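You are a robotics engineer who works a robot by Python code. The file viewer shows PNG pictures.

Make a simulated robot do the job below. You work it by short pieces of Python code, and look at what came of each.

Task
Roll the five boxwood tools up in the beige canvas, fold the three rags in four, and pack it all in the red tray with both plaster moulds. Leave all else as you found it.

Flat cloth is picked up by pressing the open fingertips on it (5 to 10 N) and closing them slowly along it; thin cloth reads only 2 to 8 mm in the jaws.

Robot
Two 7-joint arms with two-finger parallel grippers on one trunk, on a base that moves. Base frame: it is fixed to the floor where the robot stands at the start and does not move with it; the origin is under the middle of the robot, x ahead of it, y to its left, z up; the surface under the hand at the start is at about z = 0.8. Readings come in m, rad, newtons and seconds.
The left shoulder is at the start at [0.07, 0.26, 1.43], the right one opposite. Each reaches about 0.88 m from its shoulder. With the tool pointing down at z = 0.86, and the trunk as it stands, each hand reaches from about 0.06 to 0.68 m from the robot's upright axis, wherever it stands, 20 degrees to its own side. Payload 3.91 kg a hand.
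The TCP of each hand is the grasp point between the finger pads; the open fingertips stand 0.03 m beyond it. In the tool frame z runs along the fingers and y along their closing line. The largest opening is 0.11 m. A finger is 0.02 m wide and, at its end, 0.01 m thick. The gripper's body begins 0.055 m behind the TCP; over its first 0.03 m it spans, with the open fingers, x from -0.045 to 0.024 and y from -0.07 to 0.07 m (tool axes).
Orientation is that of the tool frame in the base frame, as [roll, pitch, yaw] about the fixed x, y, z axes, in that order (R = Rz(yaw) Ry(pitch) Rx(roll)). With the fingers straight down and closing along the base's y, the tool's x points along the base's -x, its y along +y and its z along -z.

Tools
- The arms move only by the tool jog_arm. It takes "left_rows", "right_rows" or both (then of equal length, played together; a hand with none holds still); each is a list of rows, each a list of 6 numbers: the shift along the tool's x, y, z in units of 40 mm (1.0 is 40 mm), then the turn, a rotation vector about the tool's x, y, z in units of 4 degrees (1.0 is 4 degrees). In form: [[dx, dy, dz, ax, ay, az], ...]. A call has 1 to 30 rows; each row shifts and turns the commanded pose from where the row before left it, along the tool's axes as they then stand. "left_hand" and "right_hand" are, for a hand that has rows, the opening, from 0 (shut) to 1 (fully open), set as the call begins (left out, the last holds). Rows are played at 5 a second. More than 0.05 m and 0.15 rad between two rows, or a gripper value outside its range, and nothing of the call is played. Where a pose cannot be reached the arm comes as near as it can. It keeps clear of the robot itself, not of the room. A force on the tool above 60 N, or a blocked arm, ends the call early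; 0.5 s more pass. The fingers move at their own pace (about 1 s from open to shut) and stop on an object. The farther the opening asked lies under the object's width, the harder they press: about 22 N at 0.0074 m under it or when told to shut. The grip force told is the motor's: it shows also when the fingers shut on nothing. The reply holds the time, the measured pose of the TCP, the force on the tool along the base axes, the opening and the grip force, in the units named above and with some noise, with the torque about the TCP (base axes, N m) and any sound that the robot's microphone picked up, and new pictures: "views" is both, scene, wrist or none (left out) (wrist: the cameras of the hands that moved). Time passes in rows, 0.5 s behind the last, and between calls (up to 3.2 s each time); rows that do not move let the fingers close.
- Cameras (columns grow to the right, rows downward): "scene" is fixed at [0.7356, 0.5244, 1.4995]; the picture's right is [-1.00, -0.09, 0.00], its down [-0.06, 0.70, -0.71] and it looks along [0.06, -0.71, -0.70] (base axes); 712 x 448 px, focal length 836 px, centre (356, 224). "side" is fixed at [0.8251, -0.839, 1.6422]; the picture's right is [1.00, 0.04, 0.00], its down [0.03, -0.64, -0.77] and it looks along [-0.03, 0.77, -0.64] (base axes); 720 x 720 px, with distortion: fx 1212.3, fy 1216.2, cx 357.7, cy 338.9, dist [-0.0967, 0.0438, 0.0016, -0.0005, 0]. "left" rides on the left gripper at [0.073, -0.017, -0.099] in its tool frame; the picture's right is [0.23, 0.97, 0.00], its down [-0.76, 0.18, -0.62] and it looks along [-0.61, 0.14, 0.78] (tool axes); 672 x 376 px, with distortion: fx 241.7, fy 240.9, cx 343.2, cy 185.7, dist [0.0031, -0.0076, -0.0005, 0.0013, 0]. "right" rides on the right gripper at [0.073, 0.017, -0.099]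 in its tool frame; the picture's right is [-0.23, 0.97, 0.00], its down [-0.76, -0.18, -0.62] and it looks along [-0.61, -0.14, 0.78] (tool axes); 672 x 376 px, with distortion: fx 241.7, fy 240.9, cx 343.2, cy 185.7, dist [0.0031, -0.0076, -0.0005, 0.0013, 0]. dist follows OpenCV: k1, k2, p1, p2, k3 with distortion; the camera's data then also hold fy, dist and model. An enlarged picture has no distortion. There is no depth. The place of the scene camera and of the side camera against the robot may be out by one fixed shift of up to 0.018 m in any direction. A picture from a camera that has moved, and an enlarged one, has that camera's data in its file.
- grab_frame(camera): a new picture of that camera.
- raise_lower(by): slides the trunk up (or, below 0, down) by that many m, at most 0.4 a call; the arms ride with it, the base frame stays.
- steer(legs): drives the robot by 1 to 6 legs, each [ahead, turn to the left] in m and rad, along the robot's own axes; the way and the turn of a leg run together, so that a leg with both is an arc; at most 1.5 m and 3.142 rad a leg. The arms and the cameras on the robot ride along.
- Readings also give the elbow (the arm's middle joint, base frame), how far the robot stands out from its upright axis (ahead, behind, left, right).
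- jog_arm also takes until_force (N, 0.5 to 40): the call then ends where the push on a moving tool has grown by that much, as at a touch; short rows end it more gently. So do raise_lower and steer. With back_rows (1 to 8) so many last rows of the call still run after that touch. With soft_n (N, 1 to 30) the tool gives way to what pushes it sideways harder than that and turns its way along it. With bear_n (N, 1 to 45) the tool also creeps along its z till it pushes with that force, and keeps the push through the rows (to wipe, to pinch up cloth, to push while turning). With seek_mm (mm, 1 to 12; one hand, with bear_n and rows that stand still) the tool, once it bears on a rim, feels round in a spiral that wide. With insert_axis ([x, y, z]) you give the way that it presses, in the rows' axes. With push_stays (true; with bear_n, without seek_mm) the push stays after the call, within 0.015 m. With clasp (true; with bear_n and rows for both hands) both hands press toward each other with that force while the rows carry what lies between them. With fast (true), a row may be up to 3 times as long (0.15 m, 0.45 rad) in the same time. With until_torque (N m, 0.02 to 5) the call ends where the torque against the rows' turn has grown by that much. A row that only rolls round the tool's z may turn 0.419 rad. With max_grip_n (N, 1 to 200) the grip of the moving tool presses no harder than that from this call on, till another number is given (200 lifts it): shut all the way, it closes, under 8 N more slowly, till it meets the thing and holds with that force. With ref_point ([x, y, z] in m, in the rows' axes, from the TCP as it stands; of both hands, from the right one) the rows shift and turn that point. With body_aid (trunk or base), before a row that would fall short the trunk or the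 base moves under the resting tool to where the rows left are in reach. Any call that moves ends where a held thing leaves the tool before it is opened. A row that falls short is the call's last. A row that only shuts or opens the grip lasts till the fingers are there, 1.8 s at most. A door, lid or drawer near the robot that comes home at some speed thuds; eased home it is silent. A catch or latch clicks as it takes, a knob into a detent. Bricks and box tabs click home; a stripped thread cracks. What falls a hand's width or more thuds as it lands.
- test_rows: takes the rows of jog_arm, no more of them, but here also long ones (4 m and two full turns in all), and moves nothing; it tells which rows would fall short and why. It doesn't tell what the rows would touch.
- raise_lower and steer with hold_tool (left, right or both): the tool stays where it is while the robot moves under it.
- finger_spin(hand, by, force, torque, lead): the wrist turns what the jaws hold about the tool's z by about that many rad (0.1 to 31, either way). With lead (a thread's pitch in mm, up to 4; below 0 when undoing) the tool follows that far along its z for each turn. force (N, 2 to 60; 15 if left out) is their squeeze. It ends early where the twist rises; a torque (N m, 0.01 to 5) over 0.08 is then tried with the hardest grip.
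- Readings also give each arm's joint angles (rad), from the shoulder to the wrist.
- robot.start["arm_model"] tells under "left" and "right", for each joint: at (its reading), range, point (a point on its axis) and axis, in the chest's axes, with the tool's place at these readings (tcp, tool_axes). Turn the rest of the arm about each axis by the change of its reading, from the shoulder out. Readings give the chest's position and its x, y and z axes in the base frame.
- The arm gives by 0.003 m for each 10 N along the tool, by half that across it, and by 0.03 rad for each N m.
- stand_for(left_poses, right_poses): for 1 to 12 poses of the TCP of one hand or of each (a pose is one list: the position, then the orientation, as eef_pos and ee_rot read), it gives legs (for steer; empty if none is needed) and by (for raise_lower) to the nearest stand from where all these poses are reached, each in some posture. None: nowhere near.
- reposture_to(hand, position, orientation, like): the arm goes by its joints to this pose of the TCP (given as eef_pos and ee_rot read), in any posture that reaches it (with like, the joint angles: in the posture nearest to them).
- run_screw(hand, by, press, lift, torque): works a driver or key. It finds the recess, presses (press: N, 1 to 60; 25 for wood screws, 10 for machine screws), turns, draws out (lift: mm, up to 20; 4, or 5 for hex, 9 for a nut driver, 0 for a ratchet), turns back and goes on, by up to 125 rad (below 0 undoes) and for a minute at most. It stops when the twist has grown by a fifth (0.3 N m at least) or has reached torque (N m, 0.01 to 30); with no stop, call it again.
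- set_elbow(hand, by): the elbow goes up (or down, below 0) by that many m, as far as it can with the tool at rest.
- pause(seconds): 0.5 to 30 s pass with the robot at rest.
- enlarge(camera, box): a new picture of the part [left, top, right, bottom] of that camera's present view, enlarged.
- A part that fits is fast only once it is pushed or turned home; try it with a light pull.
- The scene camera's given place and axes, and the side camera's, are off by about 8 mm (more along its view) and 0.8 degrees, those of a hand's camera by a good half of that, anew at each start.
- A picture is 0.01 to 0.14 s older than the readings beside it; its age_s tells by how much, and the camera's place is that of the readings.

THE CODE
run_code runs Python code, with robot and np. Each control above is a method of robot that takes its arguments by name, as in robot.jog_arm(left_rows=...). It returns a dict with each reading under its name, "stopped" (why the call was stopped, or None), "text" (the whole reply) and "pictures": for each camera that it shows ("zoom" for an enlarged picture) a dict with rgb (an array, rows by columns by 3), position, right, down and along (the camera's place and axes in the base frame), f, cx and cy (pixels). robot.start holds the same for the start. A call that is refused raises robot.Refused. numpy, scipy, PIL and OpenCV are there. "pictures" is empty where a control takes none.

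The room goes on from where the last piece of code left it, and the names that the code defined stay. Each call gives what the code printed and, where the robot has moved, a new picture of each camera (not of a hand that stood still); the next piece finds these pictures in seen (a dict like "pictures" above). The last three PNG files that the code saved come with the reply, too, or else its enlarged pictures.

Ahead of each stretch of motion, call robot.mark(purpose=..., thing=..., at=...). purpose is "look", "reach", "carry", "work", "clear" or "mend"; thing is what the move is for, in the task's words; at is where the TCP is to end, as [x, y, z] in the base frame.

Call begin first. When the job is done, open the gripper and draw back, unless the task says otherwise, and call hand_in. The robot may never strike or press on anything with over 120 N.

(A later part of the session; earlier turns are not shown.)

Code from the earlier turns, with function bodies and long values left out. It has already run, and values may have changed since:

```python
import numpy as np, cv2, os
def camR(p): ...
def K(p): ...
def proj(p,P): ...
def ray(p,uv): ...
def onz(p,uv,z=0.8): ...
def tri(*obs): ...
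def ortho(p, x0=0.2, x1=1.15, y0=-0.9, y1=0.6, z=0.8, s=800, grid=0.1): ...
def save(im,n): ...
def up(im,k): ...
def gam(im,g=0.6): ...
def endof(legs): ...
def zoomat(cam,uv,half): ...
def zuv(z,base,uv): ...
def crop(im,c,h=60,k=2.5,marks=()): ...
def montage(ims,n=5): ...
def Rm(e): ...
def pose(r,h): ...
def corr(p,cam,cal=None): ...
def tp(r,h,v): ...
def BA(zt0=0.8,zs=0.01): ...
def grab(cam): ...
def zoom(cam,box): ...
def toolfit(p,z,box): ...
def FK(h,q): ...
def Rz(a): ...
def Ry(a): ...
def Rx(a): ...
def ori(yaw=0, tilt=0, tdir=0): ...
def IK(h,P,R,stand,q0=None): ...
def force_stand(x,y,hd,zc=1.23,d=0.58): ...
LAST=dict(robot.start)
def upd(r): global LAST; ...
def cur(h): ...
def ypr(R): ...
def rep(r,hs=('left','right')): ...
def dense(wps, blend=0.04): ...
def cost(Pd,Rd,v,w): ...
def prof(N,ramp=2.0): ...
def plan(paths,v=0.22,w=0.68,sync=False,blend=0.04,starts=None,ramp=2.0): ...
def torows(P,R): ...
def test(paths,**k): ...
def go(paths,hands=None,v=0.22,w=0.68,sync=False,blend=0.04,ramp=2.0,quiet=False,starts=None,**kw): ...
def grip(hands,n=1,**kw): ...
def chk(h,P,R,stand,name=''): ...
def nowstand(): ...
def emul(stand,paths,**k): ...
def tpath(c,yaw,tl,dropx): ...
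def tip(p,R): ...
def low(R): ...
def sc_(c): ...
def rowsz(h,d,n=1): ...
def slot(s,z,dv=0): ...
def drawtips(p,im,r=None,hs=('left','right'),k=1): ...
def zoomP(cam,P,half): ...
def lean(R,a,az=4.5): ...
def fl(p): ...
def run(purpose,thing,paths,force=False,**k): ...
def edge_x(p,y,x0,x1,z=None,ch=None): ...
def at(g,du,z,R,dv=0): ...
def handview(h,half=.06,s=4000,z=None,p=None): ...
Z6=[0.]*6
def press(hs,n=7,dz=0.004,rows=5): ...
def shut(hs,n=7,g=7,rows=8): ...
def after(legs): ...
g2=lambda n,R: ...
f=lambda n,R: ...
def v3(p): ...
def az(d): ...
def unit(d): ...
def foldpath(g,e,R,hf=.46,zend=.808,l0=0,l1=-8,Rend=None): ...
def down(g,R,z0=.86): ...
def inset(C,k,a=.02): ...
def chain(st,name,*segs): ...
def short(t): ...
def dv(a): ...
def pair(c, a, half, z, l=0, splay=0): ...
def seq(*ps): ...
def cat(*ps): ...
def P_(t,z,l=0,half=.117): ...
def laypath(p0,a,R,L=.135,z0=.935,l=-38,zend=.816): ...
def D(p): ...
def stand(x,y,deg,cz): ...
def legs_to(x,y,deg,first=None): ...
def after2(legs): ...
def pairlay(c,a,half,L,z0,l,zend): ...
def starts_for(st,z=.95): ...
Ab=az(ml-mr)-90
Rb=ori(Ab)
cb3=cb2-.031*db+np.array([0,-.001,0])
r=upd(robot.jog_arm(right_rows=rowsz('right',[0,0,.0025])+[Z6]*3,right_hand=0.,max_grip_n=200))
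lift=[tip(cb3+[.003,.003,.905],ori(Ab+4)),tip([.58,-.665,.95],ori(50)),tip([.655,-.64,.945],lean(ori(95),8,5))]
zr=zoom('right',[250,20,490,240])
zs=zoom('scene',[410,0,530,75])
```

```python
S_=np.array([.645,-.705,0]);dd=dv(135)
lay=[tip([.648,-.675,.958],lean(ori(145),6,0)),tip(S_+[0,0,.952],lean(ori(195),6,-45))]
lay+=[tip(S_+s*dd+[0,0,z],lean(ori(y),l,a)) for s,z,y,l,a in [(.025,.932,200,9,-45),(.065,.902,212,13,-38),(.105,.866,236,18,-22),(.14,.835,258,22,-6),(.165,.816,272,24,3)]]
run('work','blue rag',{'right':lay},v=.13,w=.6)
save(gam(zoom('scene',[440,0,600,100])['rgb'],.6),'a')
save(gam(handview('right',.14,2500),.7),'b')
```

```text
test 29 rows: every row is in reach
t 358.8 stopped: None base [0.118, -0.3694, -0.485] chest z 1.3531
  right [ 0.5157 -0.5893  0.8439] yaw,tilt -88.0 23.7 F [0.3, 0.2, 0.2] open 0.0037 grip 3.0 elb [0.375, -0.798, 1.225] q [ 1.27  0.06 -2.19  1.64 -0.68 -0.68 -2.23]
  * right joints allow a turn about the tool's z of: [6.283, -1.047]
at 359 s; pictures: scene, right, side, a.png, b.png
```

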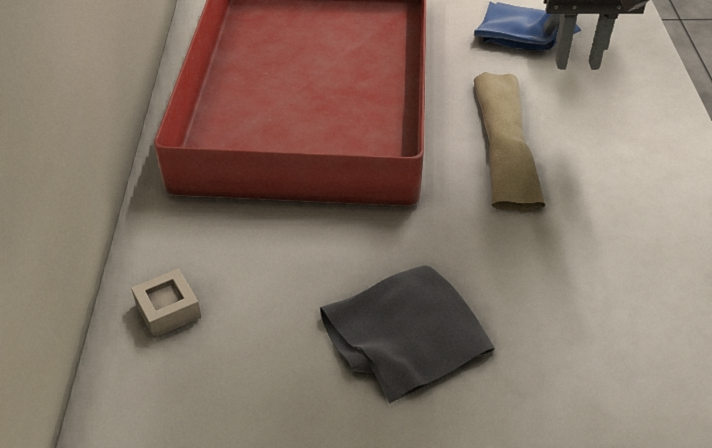

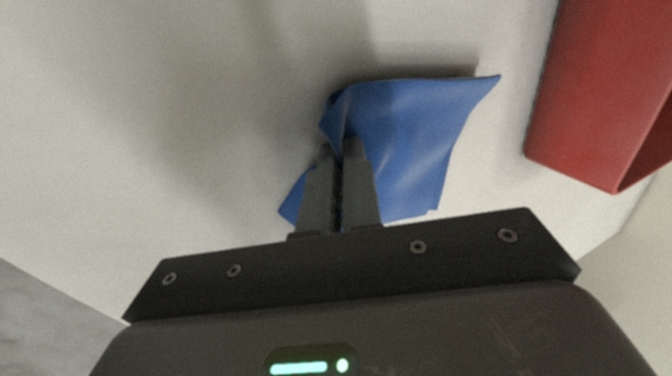

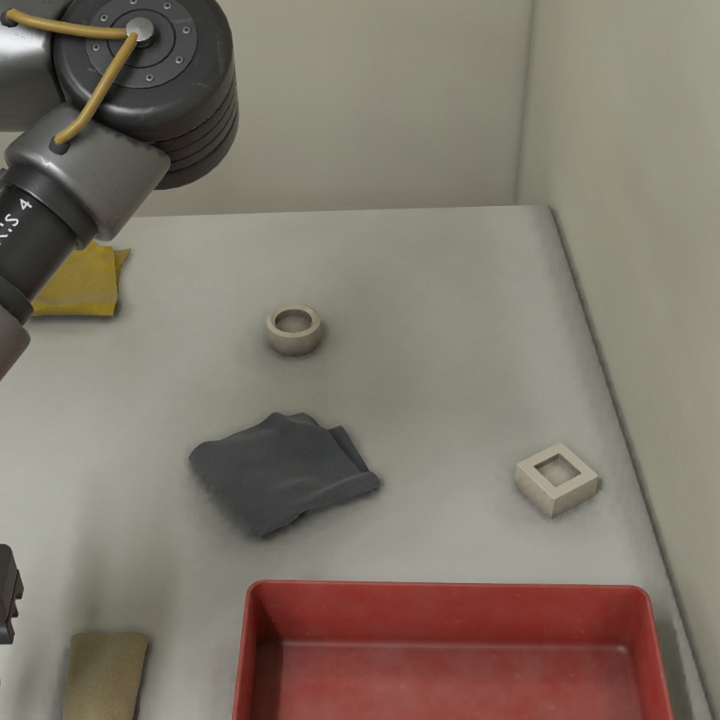

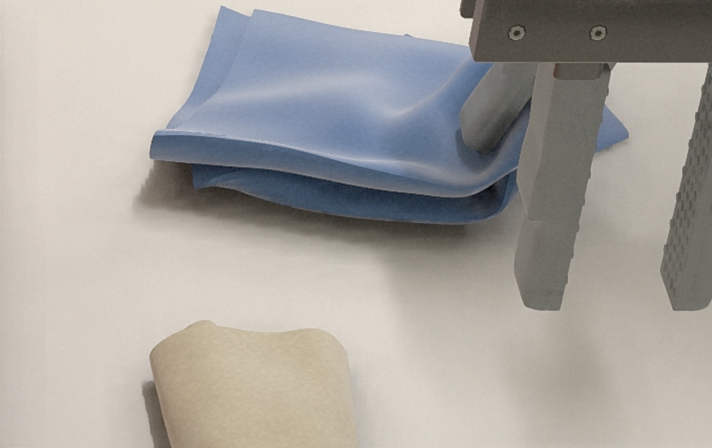

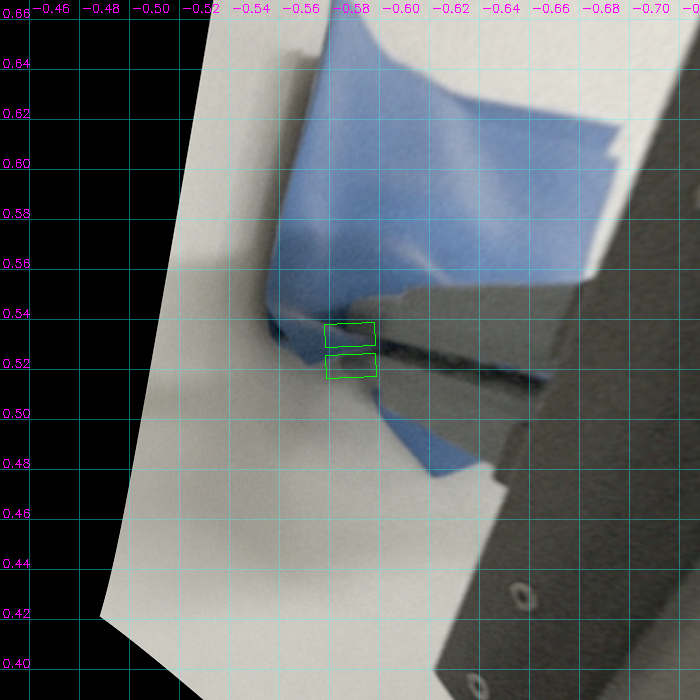

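```python
P,R=cur('right')
robot.mark(purpose='clear',thing='blue rag',at=fl(P-R[:,2]*.1))
grip({'right':.03},1)
run('clear','blue rag',{'right':[(P-R[:,2]*.025-dv(3)*.012,R),(P-R[:,2]*.06-dv(3)*.015,R),tip([.52,-.69,.925],ori(272))]},v=.18)
save(gam(zoom('scene',[440,0,600,100])['rgb'],.6),'a')
zr=zoom('right',[250,0,510,200]);save(gam(zr['rgb'],.7),'b')
save(gam(ortho(grab('right'),.44,.70,-.76,-.5,.805,2600,.02),.7),'c')
```

```text
t 359.6 stopped: None base [0.118, -0.3694, -0.485] chest z 1.3531
  right [ 0.5159 -0.5894  0.8437] yaw,tilt -88.0 23.7 F [0.2, -0.1, 0.0] open 0.0296 grip 0.1 elb [0.375, -0.798, 1.225] q [ 1.27  0.06 -2.19  1.64 -0.68 -0.68 -2.23]
  * right joints allow a turn about the tool's z of: [6.283, -1.047]
test 7 rows: every row is in reach
t 361.5 stopped: None base [0.118, -0.3694, -0.485] chest z 1.3531
  right [ 0.5191 -0.6903  0.9552] yaw,tilt -87.8 0.3 F [0.1, 0.2, 0.2] open 0.0296 grip 0.0 elb [0.376, -0.839, 1.337] q [ 1.57  0.16 -2.08  1.59 -1.06 -0.02 -2.24]
  * right joints allow a turn about the tool's z of: [5.411, -0.873]
at 362 s; pictures: scene, right, side, a.png, b.png, c.png
```

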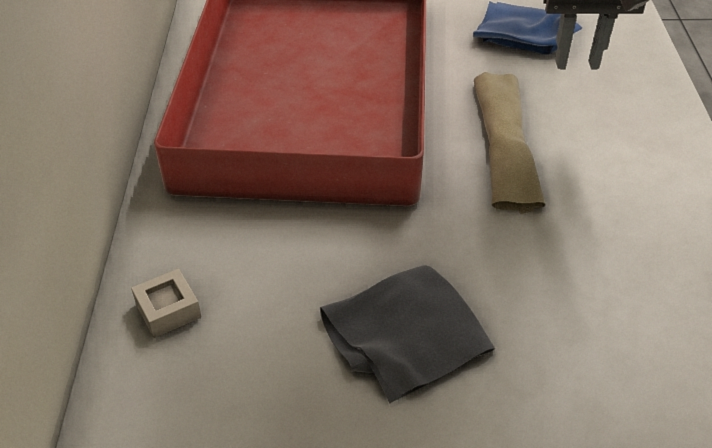

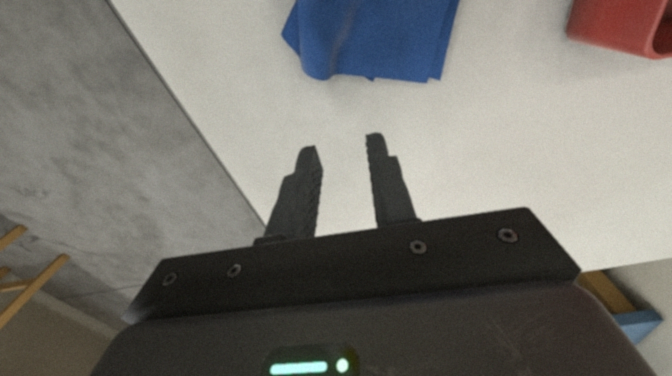

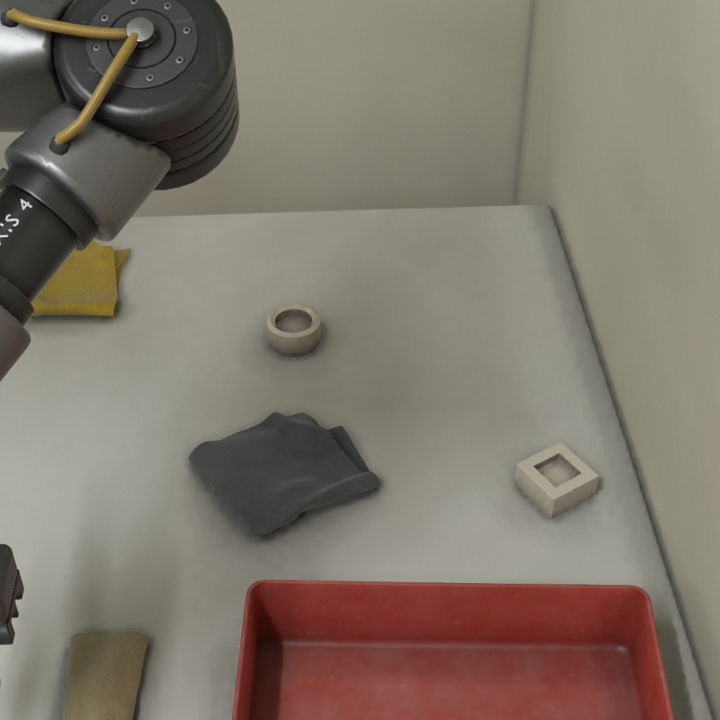

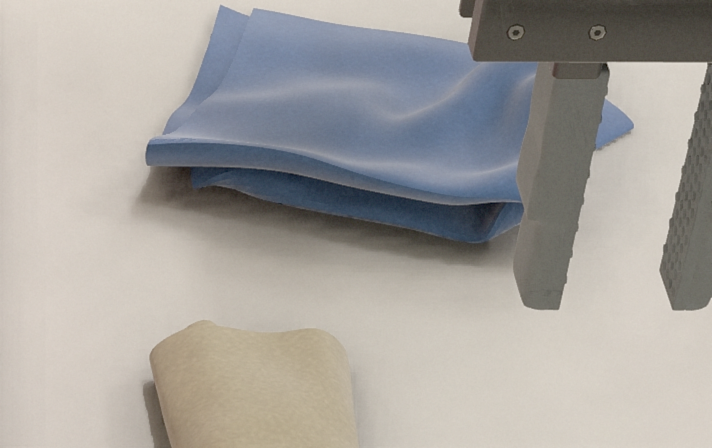

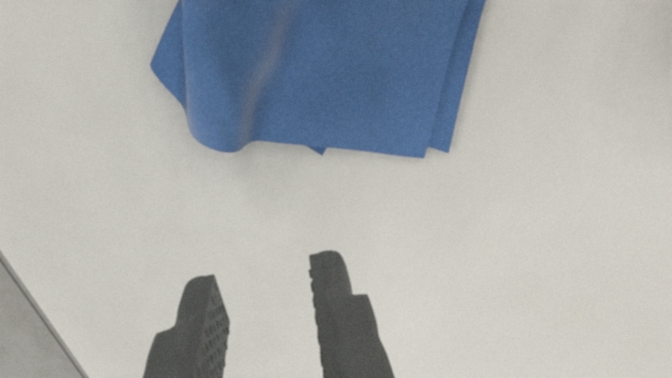

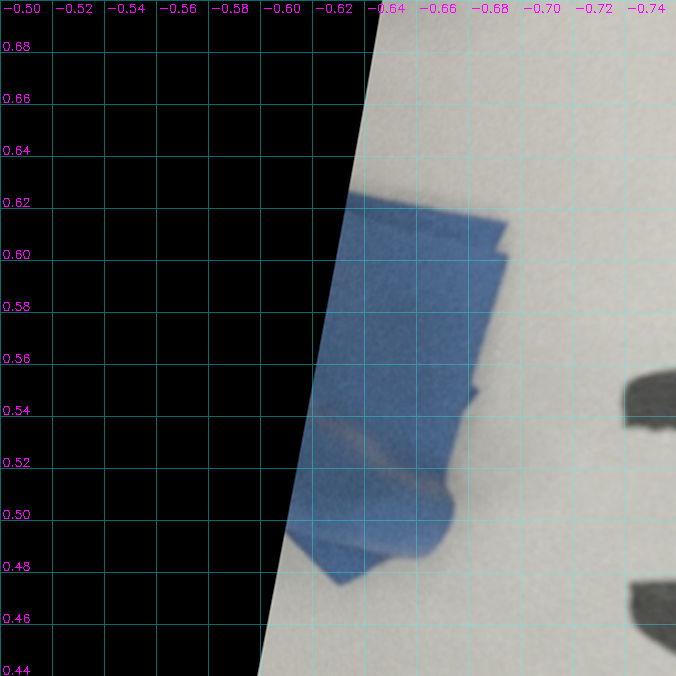

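```python
run('mend','blue rag',{'right':[tip([.51,-.61,.895],ori(262))]},hands={'right':.045},v=.15)
pr=grab('right')
zr=zoom('right',[190,0,500,220]);save(gam(zr['rgb'],.7),'a')
save(gam(ortho(pr,.44,.68,-.72,-.5,.81,3000,.02),.7),'b')
zs=zoom('scene',[490,0,600,70]);save(gam(zs['rgb'],.6),'c')
```

```text
test 5 rows: every row is in reach
t 363.0 stopped: None base [0.118, -0.3694, -0.485] chest z 1.3531
  right [ 0.5101 -0.6097  0.925 ] yaw,tilt -98.1 0.4 F [0.1, -0.2, 0.1] open 0.0448 grip 0.1 elb [0.401, -0.785, 1.3] q [ 1.47  0.   -2.04  1.57 -1.11 -0.11 -1.92]
  * right joints allow a turn about the tool's z of: [5.061, -1.222]
at 363 s; pictures: scene, right, side, a.png, b.png, c.png
```

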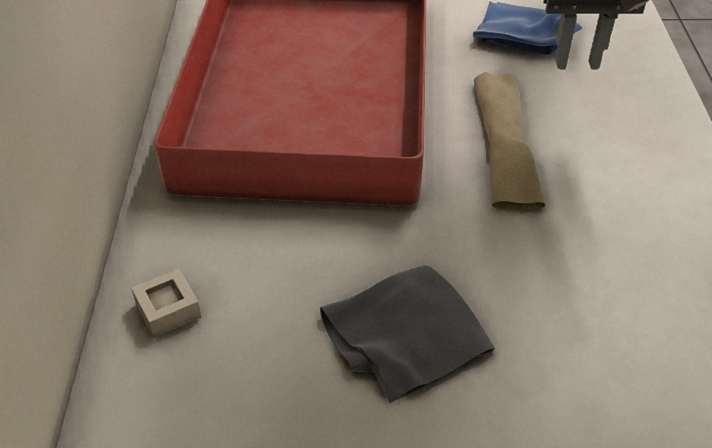

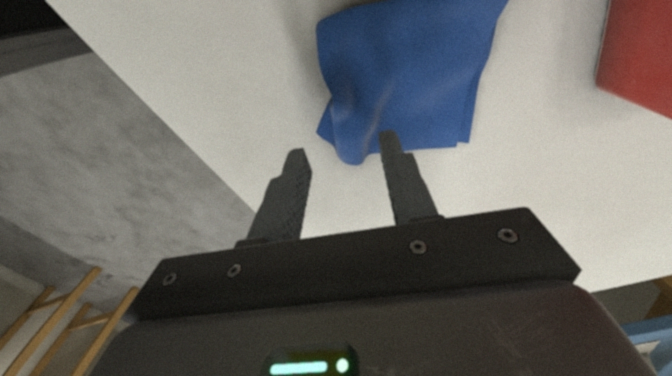

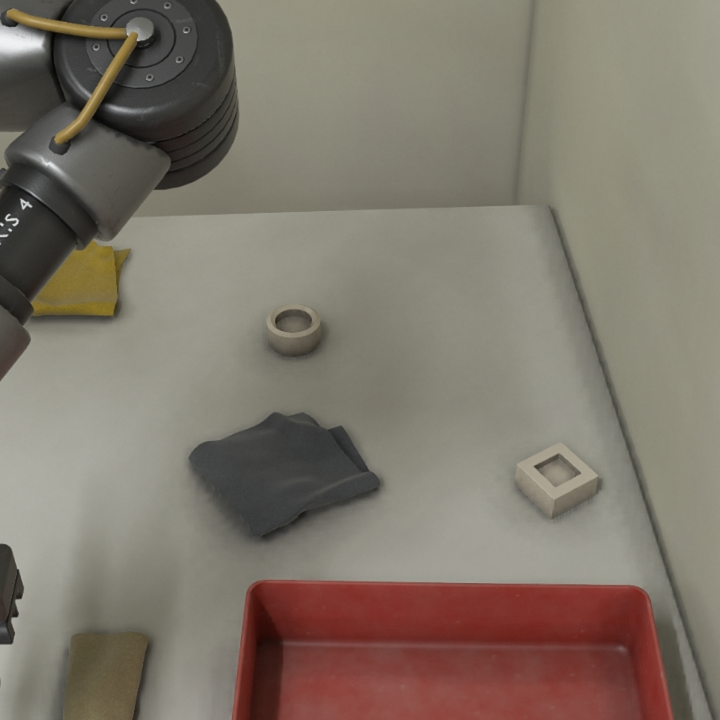

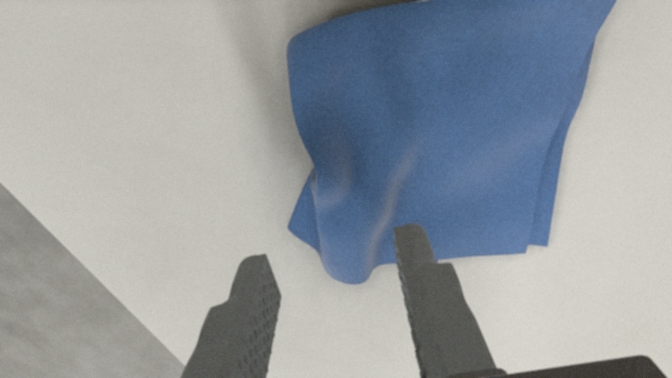

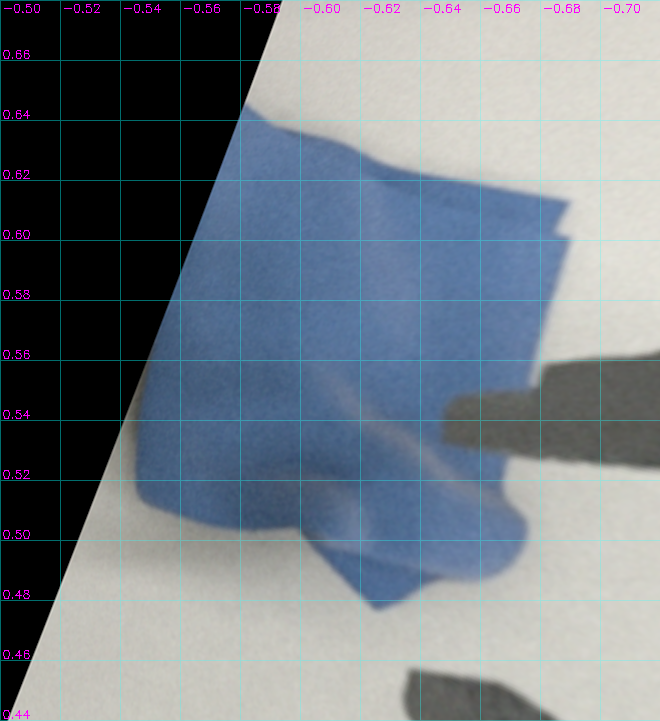

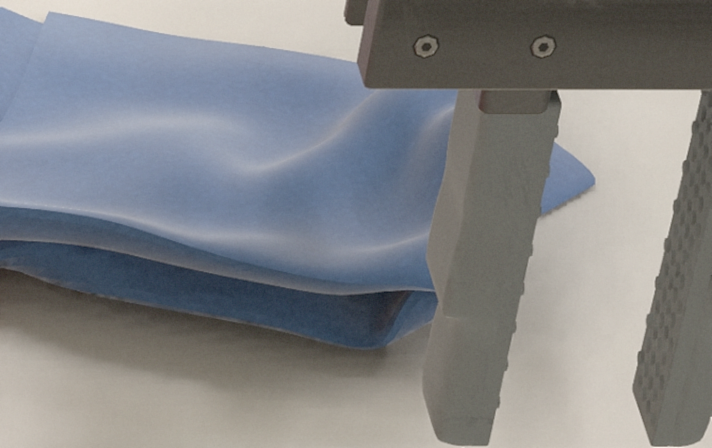

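```python
cb4=np.array([.516,-.609,0]);Rb4=ori(260)
run('mend','blue rag',{'right':[tip(cb4+[0,0,.86],Rb4),tip(cb4+[0,0,.812],Rb4)]},v=.12,quiet=True)
press(['right'],n=6,dz=.005,rows=5)
r=upd(robot.jog_arm(right_rows=[Z6]*3,right_hand=.014/.11,bear_n=6,max_grip_n=7.5));rep(r,['right'])
zr=zoom('right',[220,40,500,240]);save(gam(zr['rgb'],.7),'a')
zs=zoom('scene',[470,0,600,80]);save(gam(zs['rgb'],.6),'c')
```

```text
test 6 rows: every row is in reach
t 366.0 stopped: None base [0.118, -0.3694, -0.485] chest z 1.3531
  right [ 0.5163 -0.6089  0.8333] yaw,tilt -100.0 0.1 F [-0.3, 0.2, 5.4] open 0.0444 grip 0.0 elb [0.395, -0.759, 1.233] q [ 1.29 -0.06 -2.13  1.3  -0.97 -0.13 -2.06]
  * right joints allow a turn about the tool's z of: [5.411, -1.222]
t 369.4 stopped: None base [0.118, -0.3694, -0.485] chest z 1.3531
  right [ 0.5171 -0.6091  0.8335] yaw,tilt -99.9 0.1 F [0.8, -0.1, 6.1] open 0.0126 grip 2.7 elb [0.395, -0.758, 1.233] q [ 1.29 -0.06 -2.13  1.3  -0.98 -0.13 -2.06]
  * right joints allow a turn about the tool's z of: [5.411, -1.222]
at 369 s; pictures: scene, right, side, a.png, c.png
```

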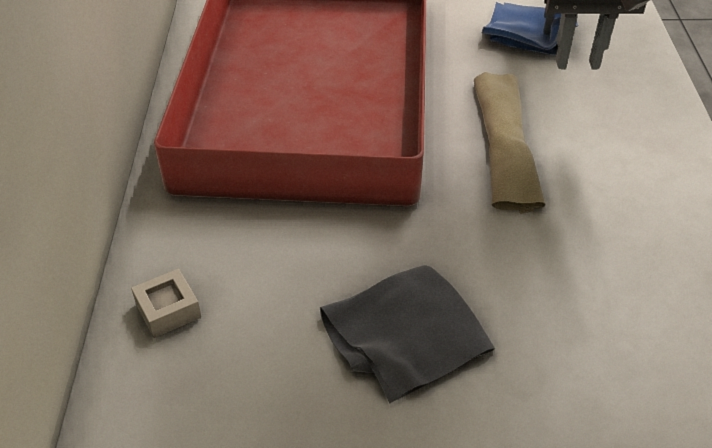

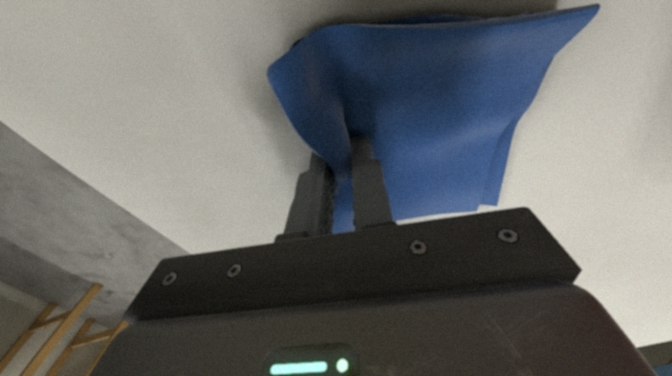

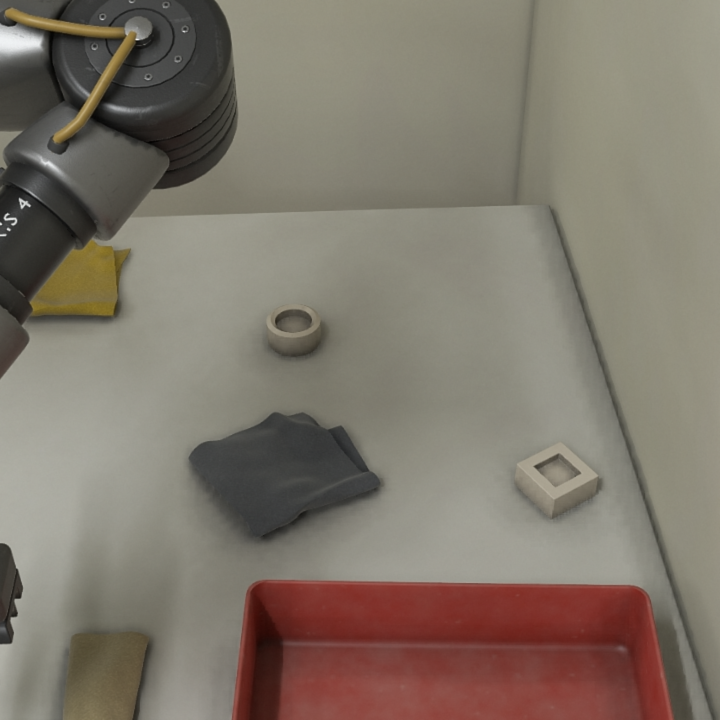

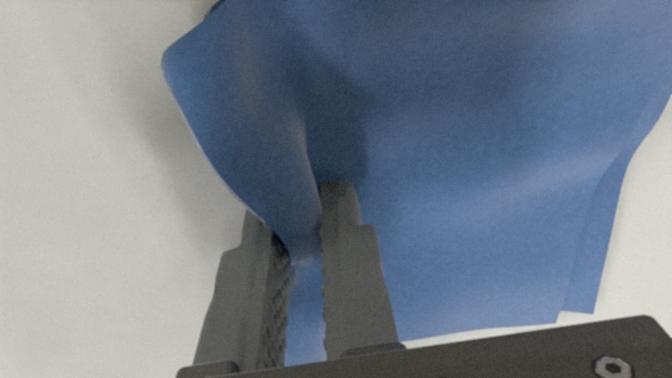

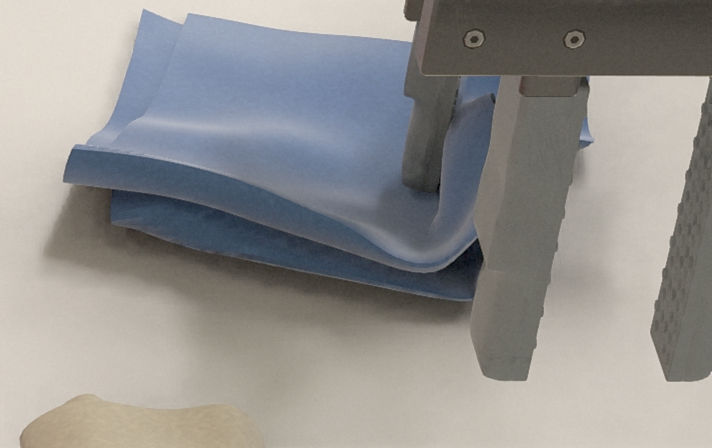

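```python
r=upd(robot.jog_arm(right_rows=rowsz('right',[0,0,.002])+[Z6]*3,right_hand=0.,max_grip_n=18));rep(r,['right'])
if LAST['right_opening']>.0028:
    run('mend','blue rag',{'right':[tip(cb4+[0.005,0,.86],Rb4),tip(cb4+[-.005,0,.915],ori(264)),tip([.475,-.615,.95],ori(272))]},v=.13)
zr=zoom('right',[220,0,500,220]);save(gam(zr['rgb'],.7),'a')
zs=zoom('scene',[500,0,660,100]);save(gam(zs['rgb'],.6),'c')
```

```text
t 370.4 stopped: None base [0.118, -0.3694, -0.485] chest z 1.3531
  right [ 0.5161 -0.6086  0.8345] yaw,tilt -99.8 0.1 F [-0.2, 0.2, 3.6] open 0.0044 grip 22.4 elb [0.395, -0.759, 1.234] q [ 1.29 -0.06 -2.13  1.31 -0.98 -0.13 -2.06]
  * right joints allow a turn about the tool's z of: [5.411, -1.222]
test 8 rows: every row is in reach
t 372.7 stopped: None base [0.118, -0.3694, -0.485] chest z 1.3531
  right [ 0.4753 -0.6154  0.9795] yaw,tilt -88.1 0.2 F [0.4, 0.1, 0.0] open 0.0041 grip 22.0 elb [0.392, -0.812, 1.342] q [ 1.57  0.08 -1.99  1.82 -1.16 -0.1  -1.94]
  * right joints allow a turn about the tool's z of: [4.887, -1.222]
at 374 s; pictures: scene, right, side, a.png, c.png
```

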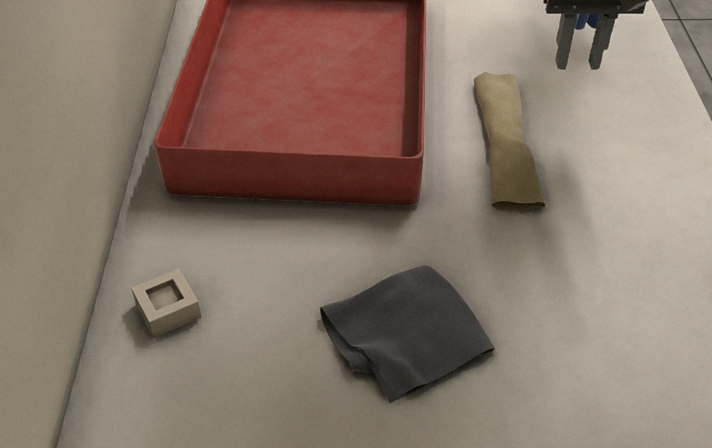

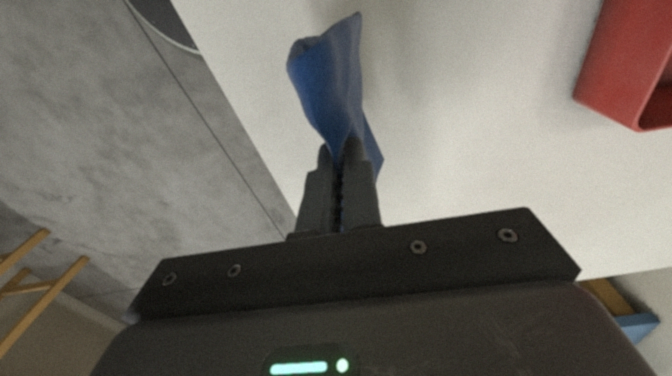

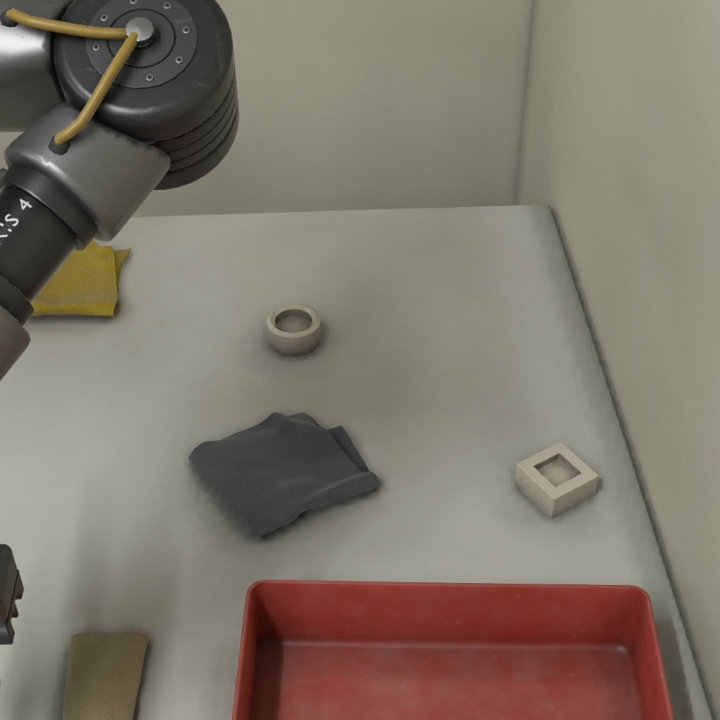

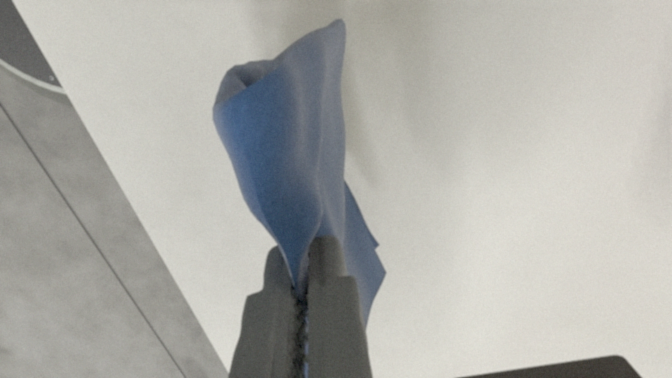

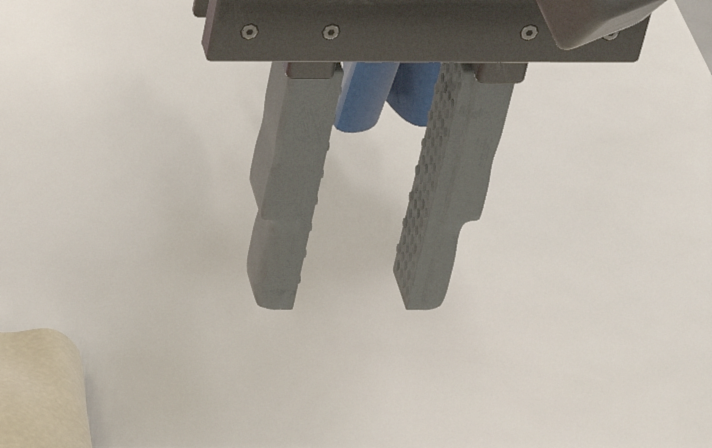

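```python
run('reach','canvas roll',{'left':[tip([.625,-.335,.905],ori(-85.5))]},hands={'left':.084},v=.15)
zs=zoom('scene',[520,0,660,88]);save(gam(zs['rgb'],.6),'c')
```

```text
test 5 rows: every row is in reach
t 376.9 stopped: None base [0.118, -0.3694, -0.485] chest z 1.3531
  left [ 0.6257 -0.3345  0.9352] yaw,tilt -85.5 0.1 F [0.0, -0.5, 0.2] open 0.084 grip 0.1 elb [0.678, -0.136, 1.314] q [ 1.49  0.66 -2.07  1.96 -1.08 -0.26  1.82]
  * left joints allow a turn about the tool's z of: [4.887, -1.222]
at 377 s; pictures: scene, left, side, c.png
```

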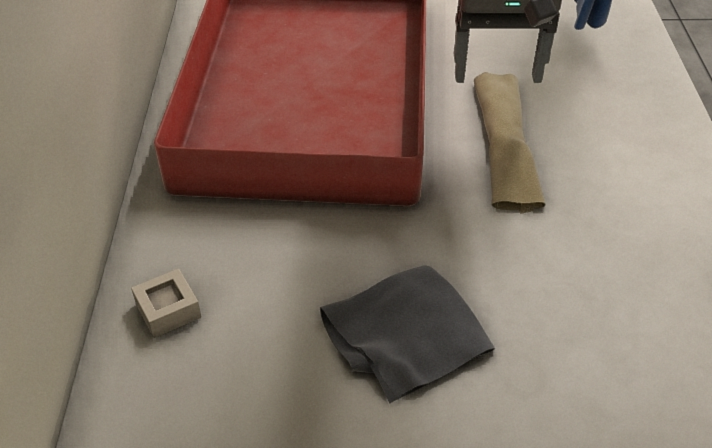

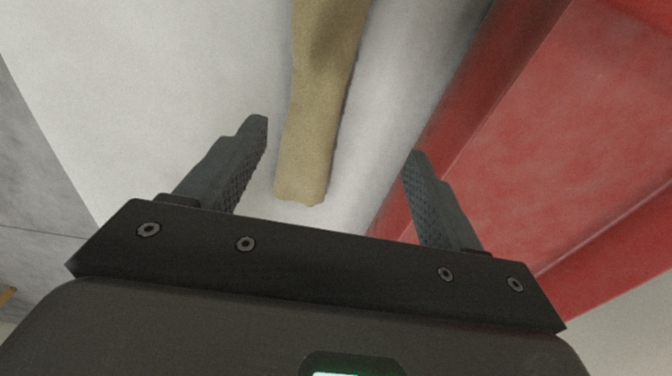

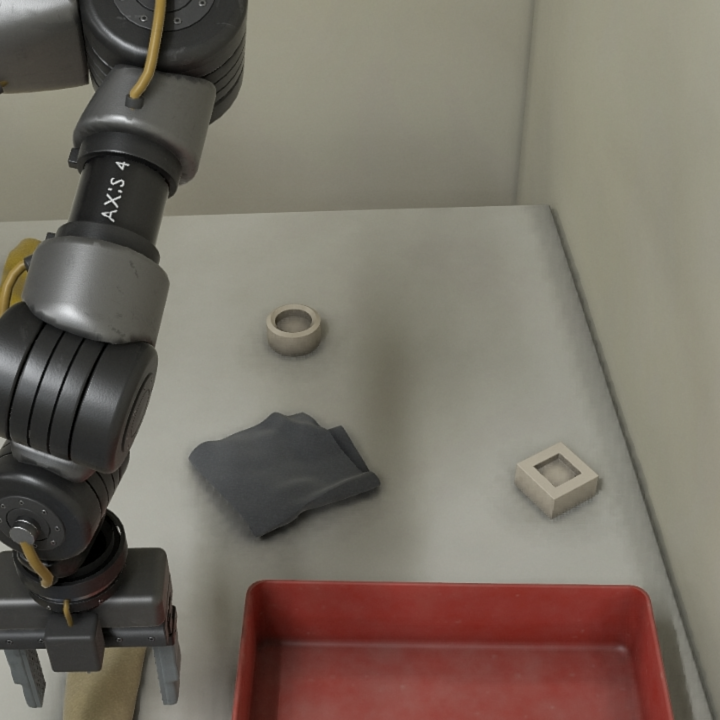

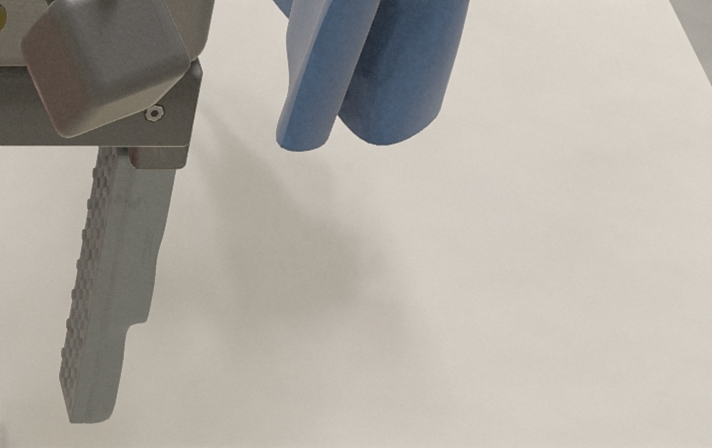

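```python
S_=np.array([.42,-.615,0]);dd=dv(3)
lay=[tip(S_+[.015,0,.94],ori(272))]+[tip(S_+s*dd+[0,0,z],lean(ori(273),-l,3)) for s,z,l in [(0,.925,3),(.035,.902,7),(.075,.882,11),(.115,.853,15),(.155,.815,17)]]
run('mend','blue rag',{'right':lay},v=.13,blend=.025)
zr=zoom('right',[150,0,450,230]);save(gam(zr['rgb'],.7),'a')
zs=zoom('scene',[500,0,660,100]);save(gam(zs['rgb'],.6),'c')
```

```text
test 12 rows: right hand would fall short: row 11, 12 (row 11: joint 2, 3 at its end (1 is at the shoulder); short by 0.017 m and 0.017 rad; the last pose is in reach with the trunk moved by -0.1 m; with body_aid the robot looks for a place from which the rows are in reach)
Traceback (most recent call last):
  File "code143", line 3, in <module>
    run('mend','blue rag',{'right':lay},v=.13,blend=.025)
    ~~~^^^^^^^^^^^^^^^^^^^^^^^^^^^^^^^^^^^^^^^^^^^^^^^^^^
  File "code27", line 4, in run
    if 'every row' not in t and not force: raise RuntimeError('not in reach')
                                           ^^^^^^^^^^^^^^^^^^^^^^^^^^^^^^^^^^
RuntimeError: not in reach
at 377 s; pictures: scene, side
```

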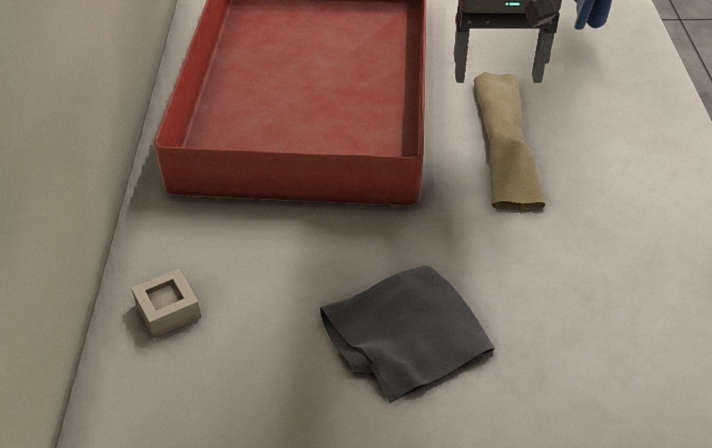

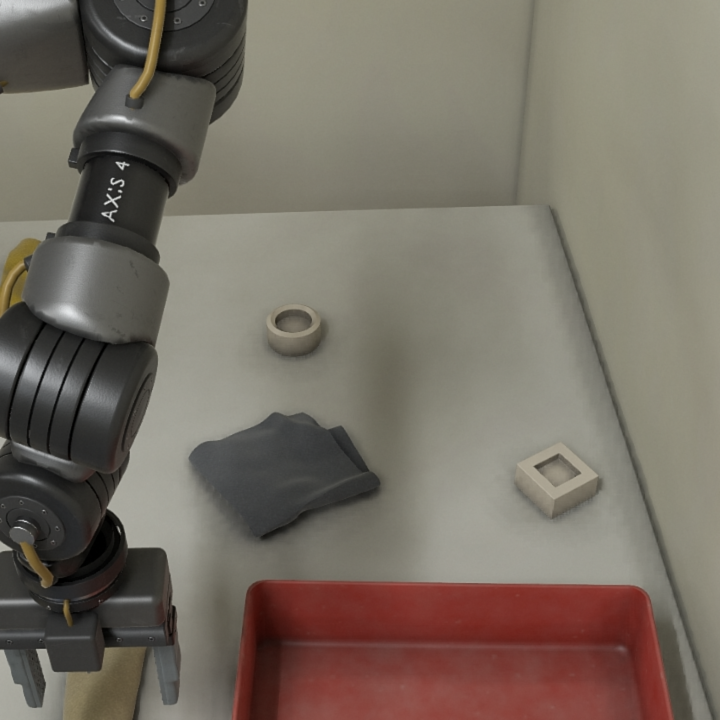

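```python
sS=grab('scene');sD=grab('side');pr=grab('right');pl=grab('left')
ims=[ortho(p,.68,1.12,-.72,-.16,.881,1100,.04) for p in (sS,sD,pr,pl)]
save(gam(montage(ims,2),.7),'a')
ims=[ortho(p,.68,1.12,-.72,-.16,.803,1100,.04) for p in (sS,sD)]
save(gam(montage(ims,2),.7),'b')
```

```text
at 377 s; pictures: a.png, b.png
```

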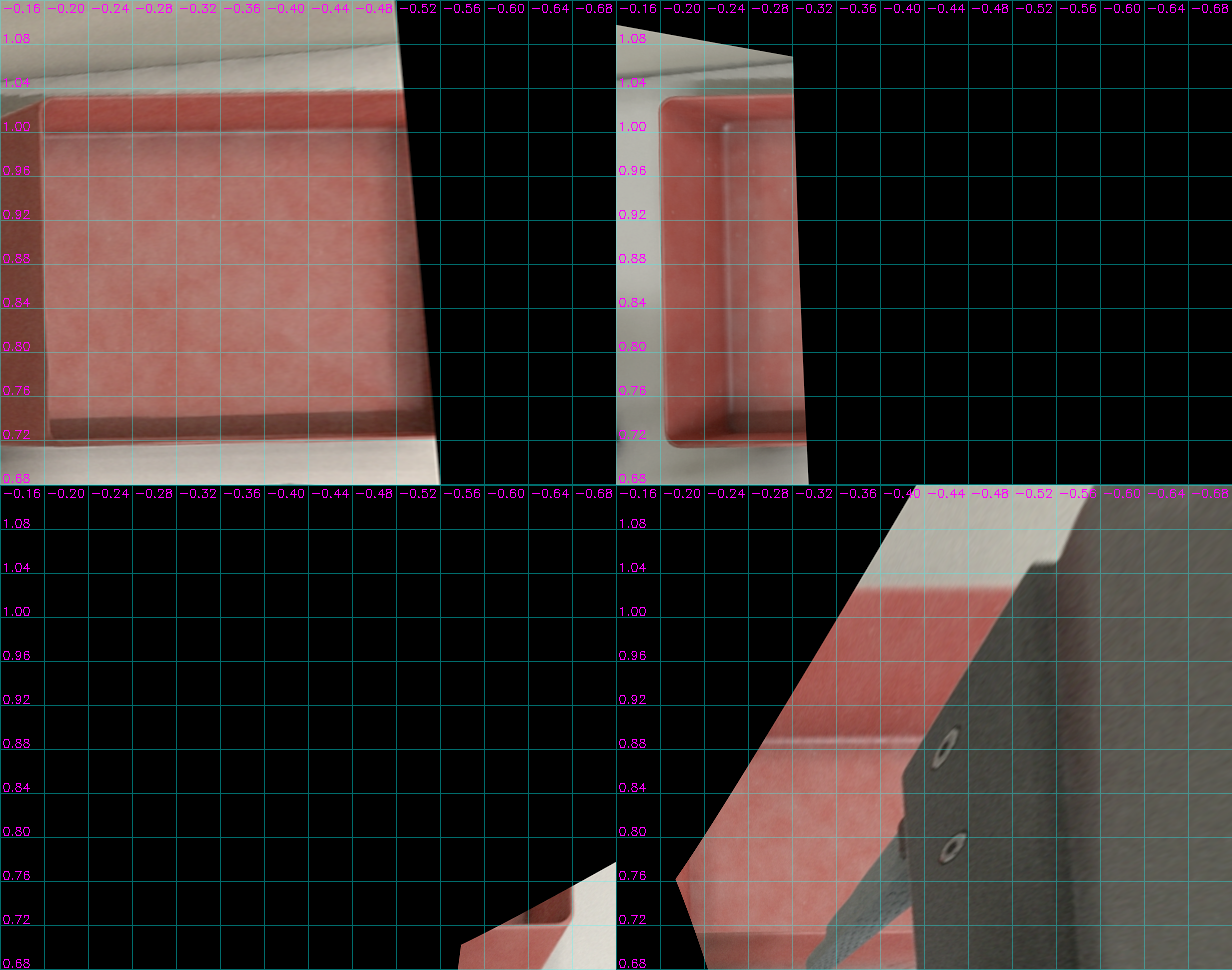

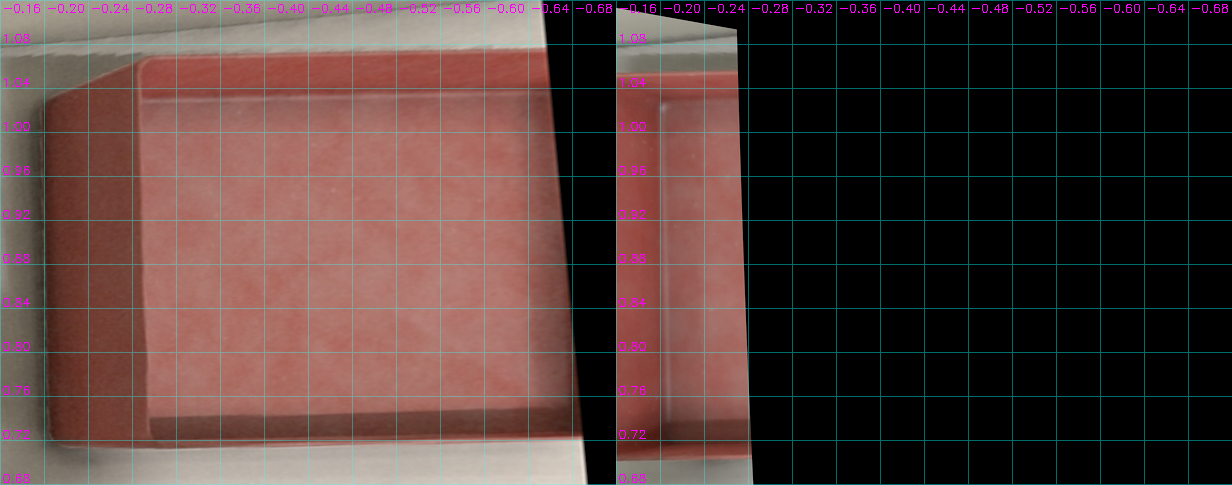

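```python
S_=np.array([.47,-.555,0]);dd=dv(-87)
lay=[tip([.472,-.58,.948],ori(225))]+[tip(S_+s*dd+[0,0,z],lean(ori(183),-l,-87)) for s,z,l in [(0,.93,4),(.035,.903,10),(.075,.882,16),(.115,.853,22),(.158,.815,25)]]
run('mend','blue rag',{'right':lay},v=.13,blend=.025)
zr=zoom('right',[150,0,450,230]);save(gam(zr['rgb'],.7),'a')
zs=zoom('scene',[520,0,660,88]);save(gam(zs['rgb'],.6),'c')
```

```text
test 21 rows: every row is in reach
t 381.5 stopped: None base [0.118, -0.3694, -0.485] chest z 1.3529
  right [ 0.4793 -0.7262  0.8424] yaw,tilt -177.1 25.1 F [0.4, -0.5, 0.2] open 0.0037 grip 21.6 elb [0.294, -0.896, 1.215] q [ 1.21  0.4  -1.91  1.29 -0.87  0.22 -1.22]
  * right joints allow a turn about the tool's z of: [4.538, -2.094]
at 382 s; pictures: scene, right, side, a.png, c.png
```

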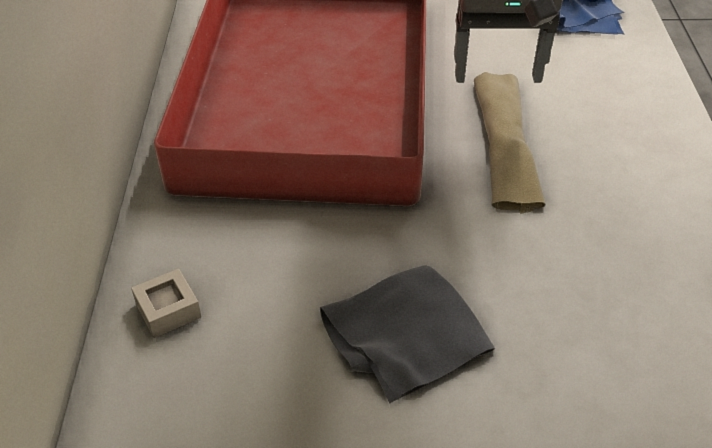

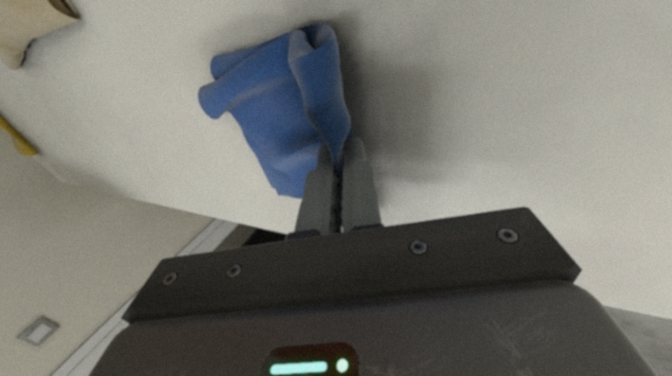

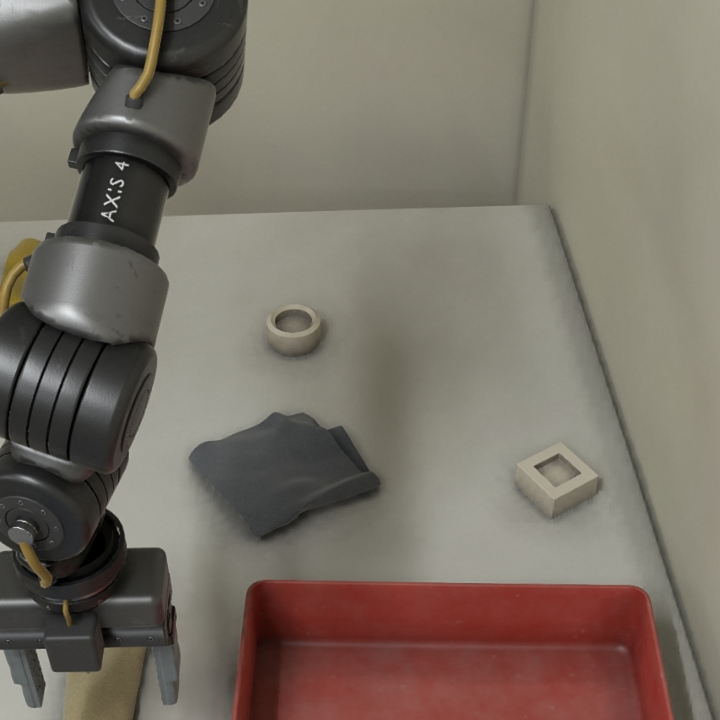

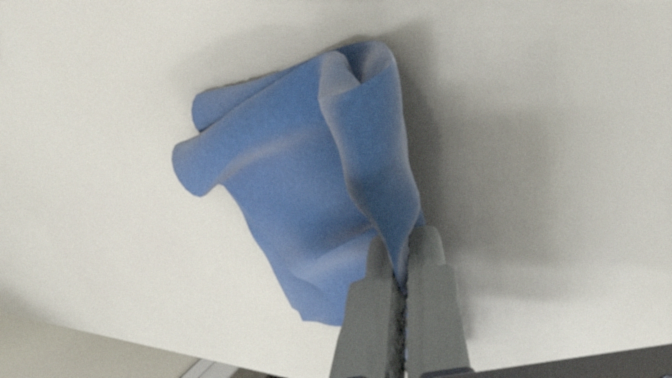

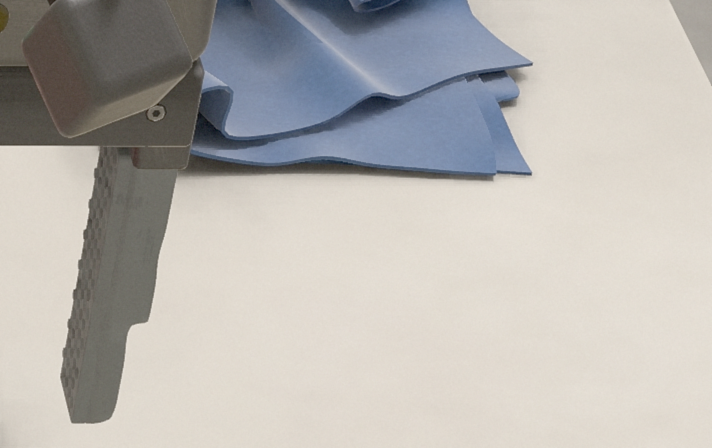

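```python
P,R=cur('right')
robot.mark(purpose='clear',thing='blue rag',at=fl(P-R[:,2]*.1))
grip({'right':.03},1)
run('clear','blue rag',{'right':[(P-R[:,2]*.025+dv(-87)*.015,R),(P-R[:,2]*.06+dv(-87)*.018,R),tip([.50,-.70,.925],ori(183))]},v=.18)
zr=zoom('right',[170,0,450,190]);save(gam(zr['rgb'],.7),'a')
save(gam(ortho(grab('right'),.36,.60,-.80,-.54,.808,2800,.02),.7),'b')
zs=zoom('scene',[530,0,650,75]);save(gam(zs['rgb'],.6),'c')
```

```text
t 382.4 stopped: None base [0.118, -0.3694, -0.485] chest z 1.3529
  right [ 0.479  -0.7262  0.8421] yaw,tilt -177.2 25.1 F [0.2, -0.2, 0.3] open 0.0296 grip 0.1 elb [0.293, -0.896, 1.215] q [ 1.2   0.4  -1.91  1.29 -0.87  0.22 -1.22]
  * right joints allow a turn about the tool's z of: [4.538, -2.094]
test 7 rows: every row is in reach
t 384.5 stopped: None base [0.118, -0.3694, -0.487] chest z 1.3537
  right [ 0.4998 -0.7     0.9557] yaw,tilt -176.9 0.1 F [0.1, -0.1, 0.2] open 0.0296 grip 0.1 elb [0.357, -0.862, 1.309] q [ 1.48  0.24 -1.92  1.64 -1.21 -0.12 -0.72]
  * right joints allow a turn about the tool's z of: [3.665, -2.443]
at 384 s; pictures: scene, right, side, a.png, b.png, c.png
```

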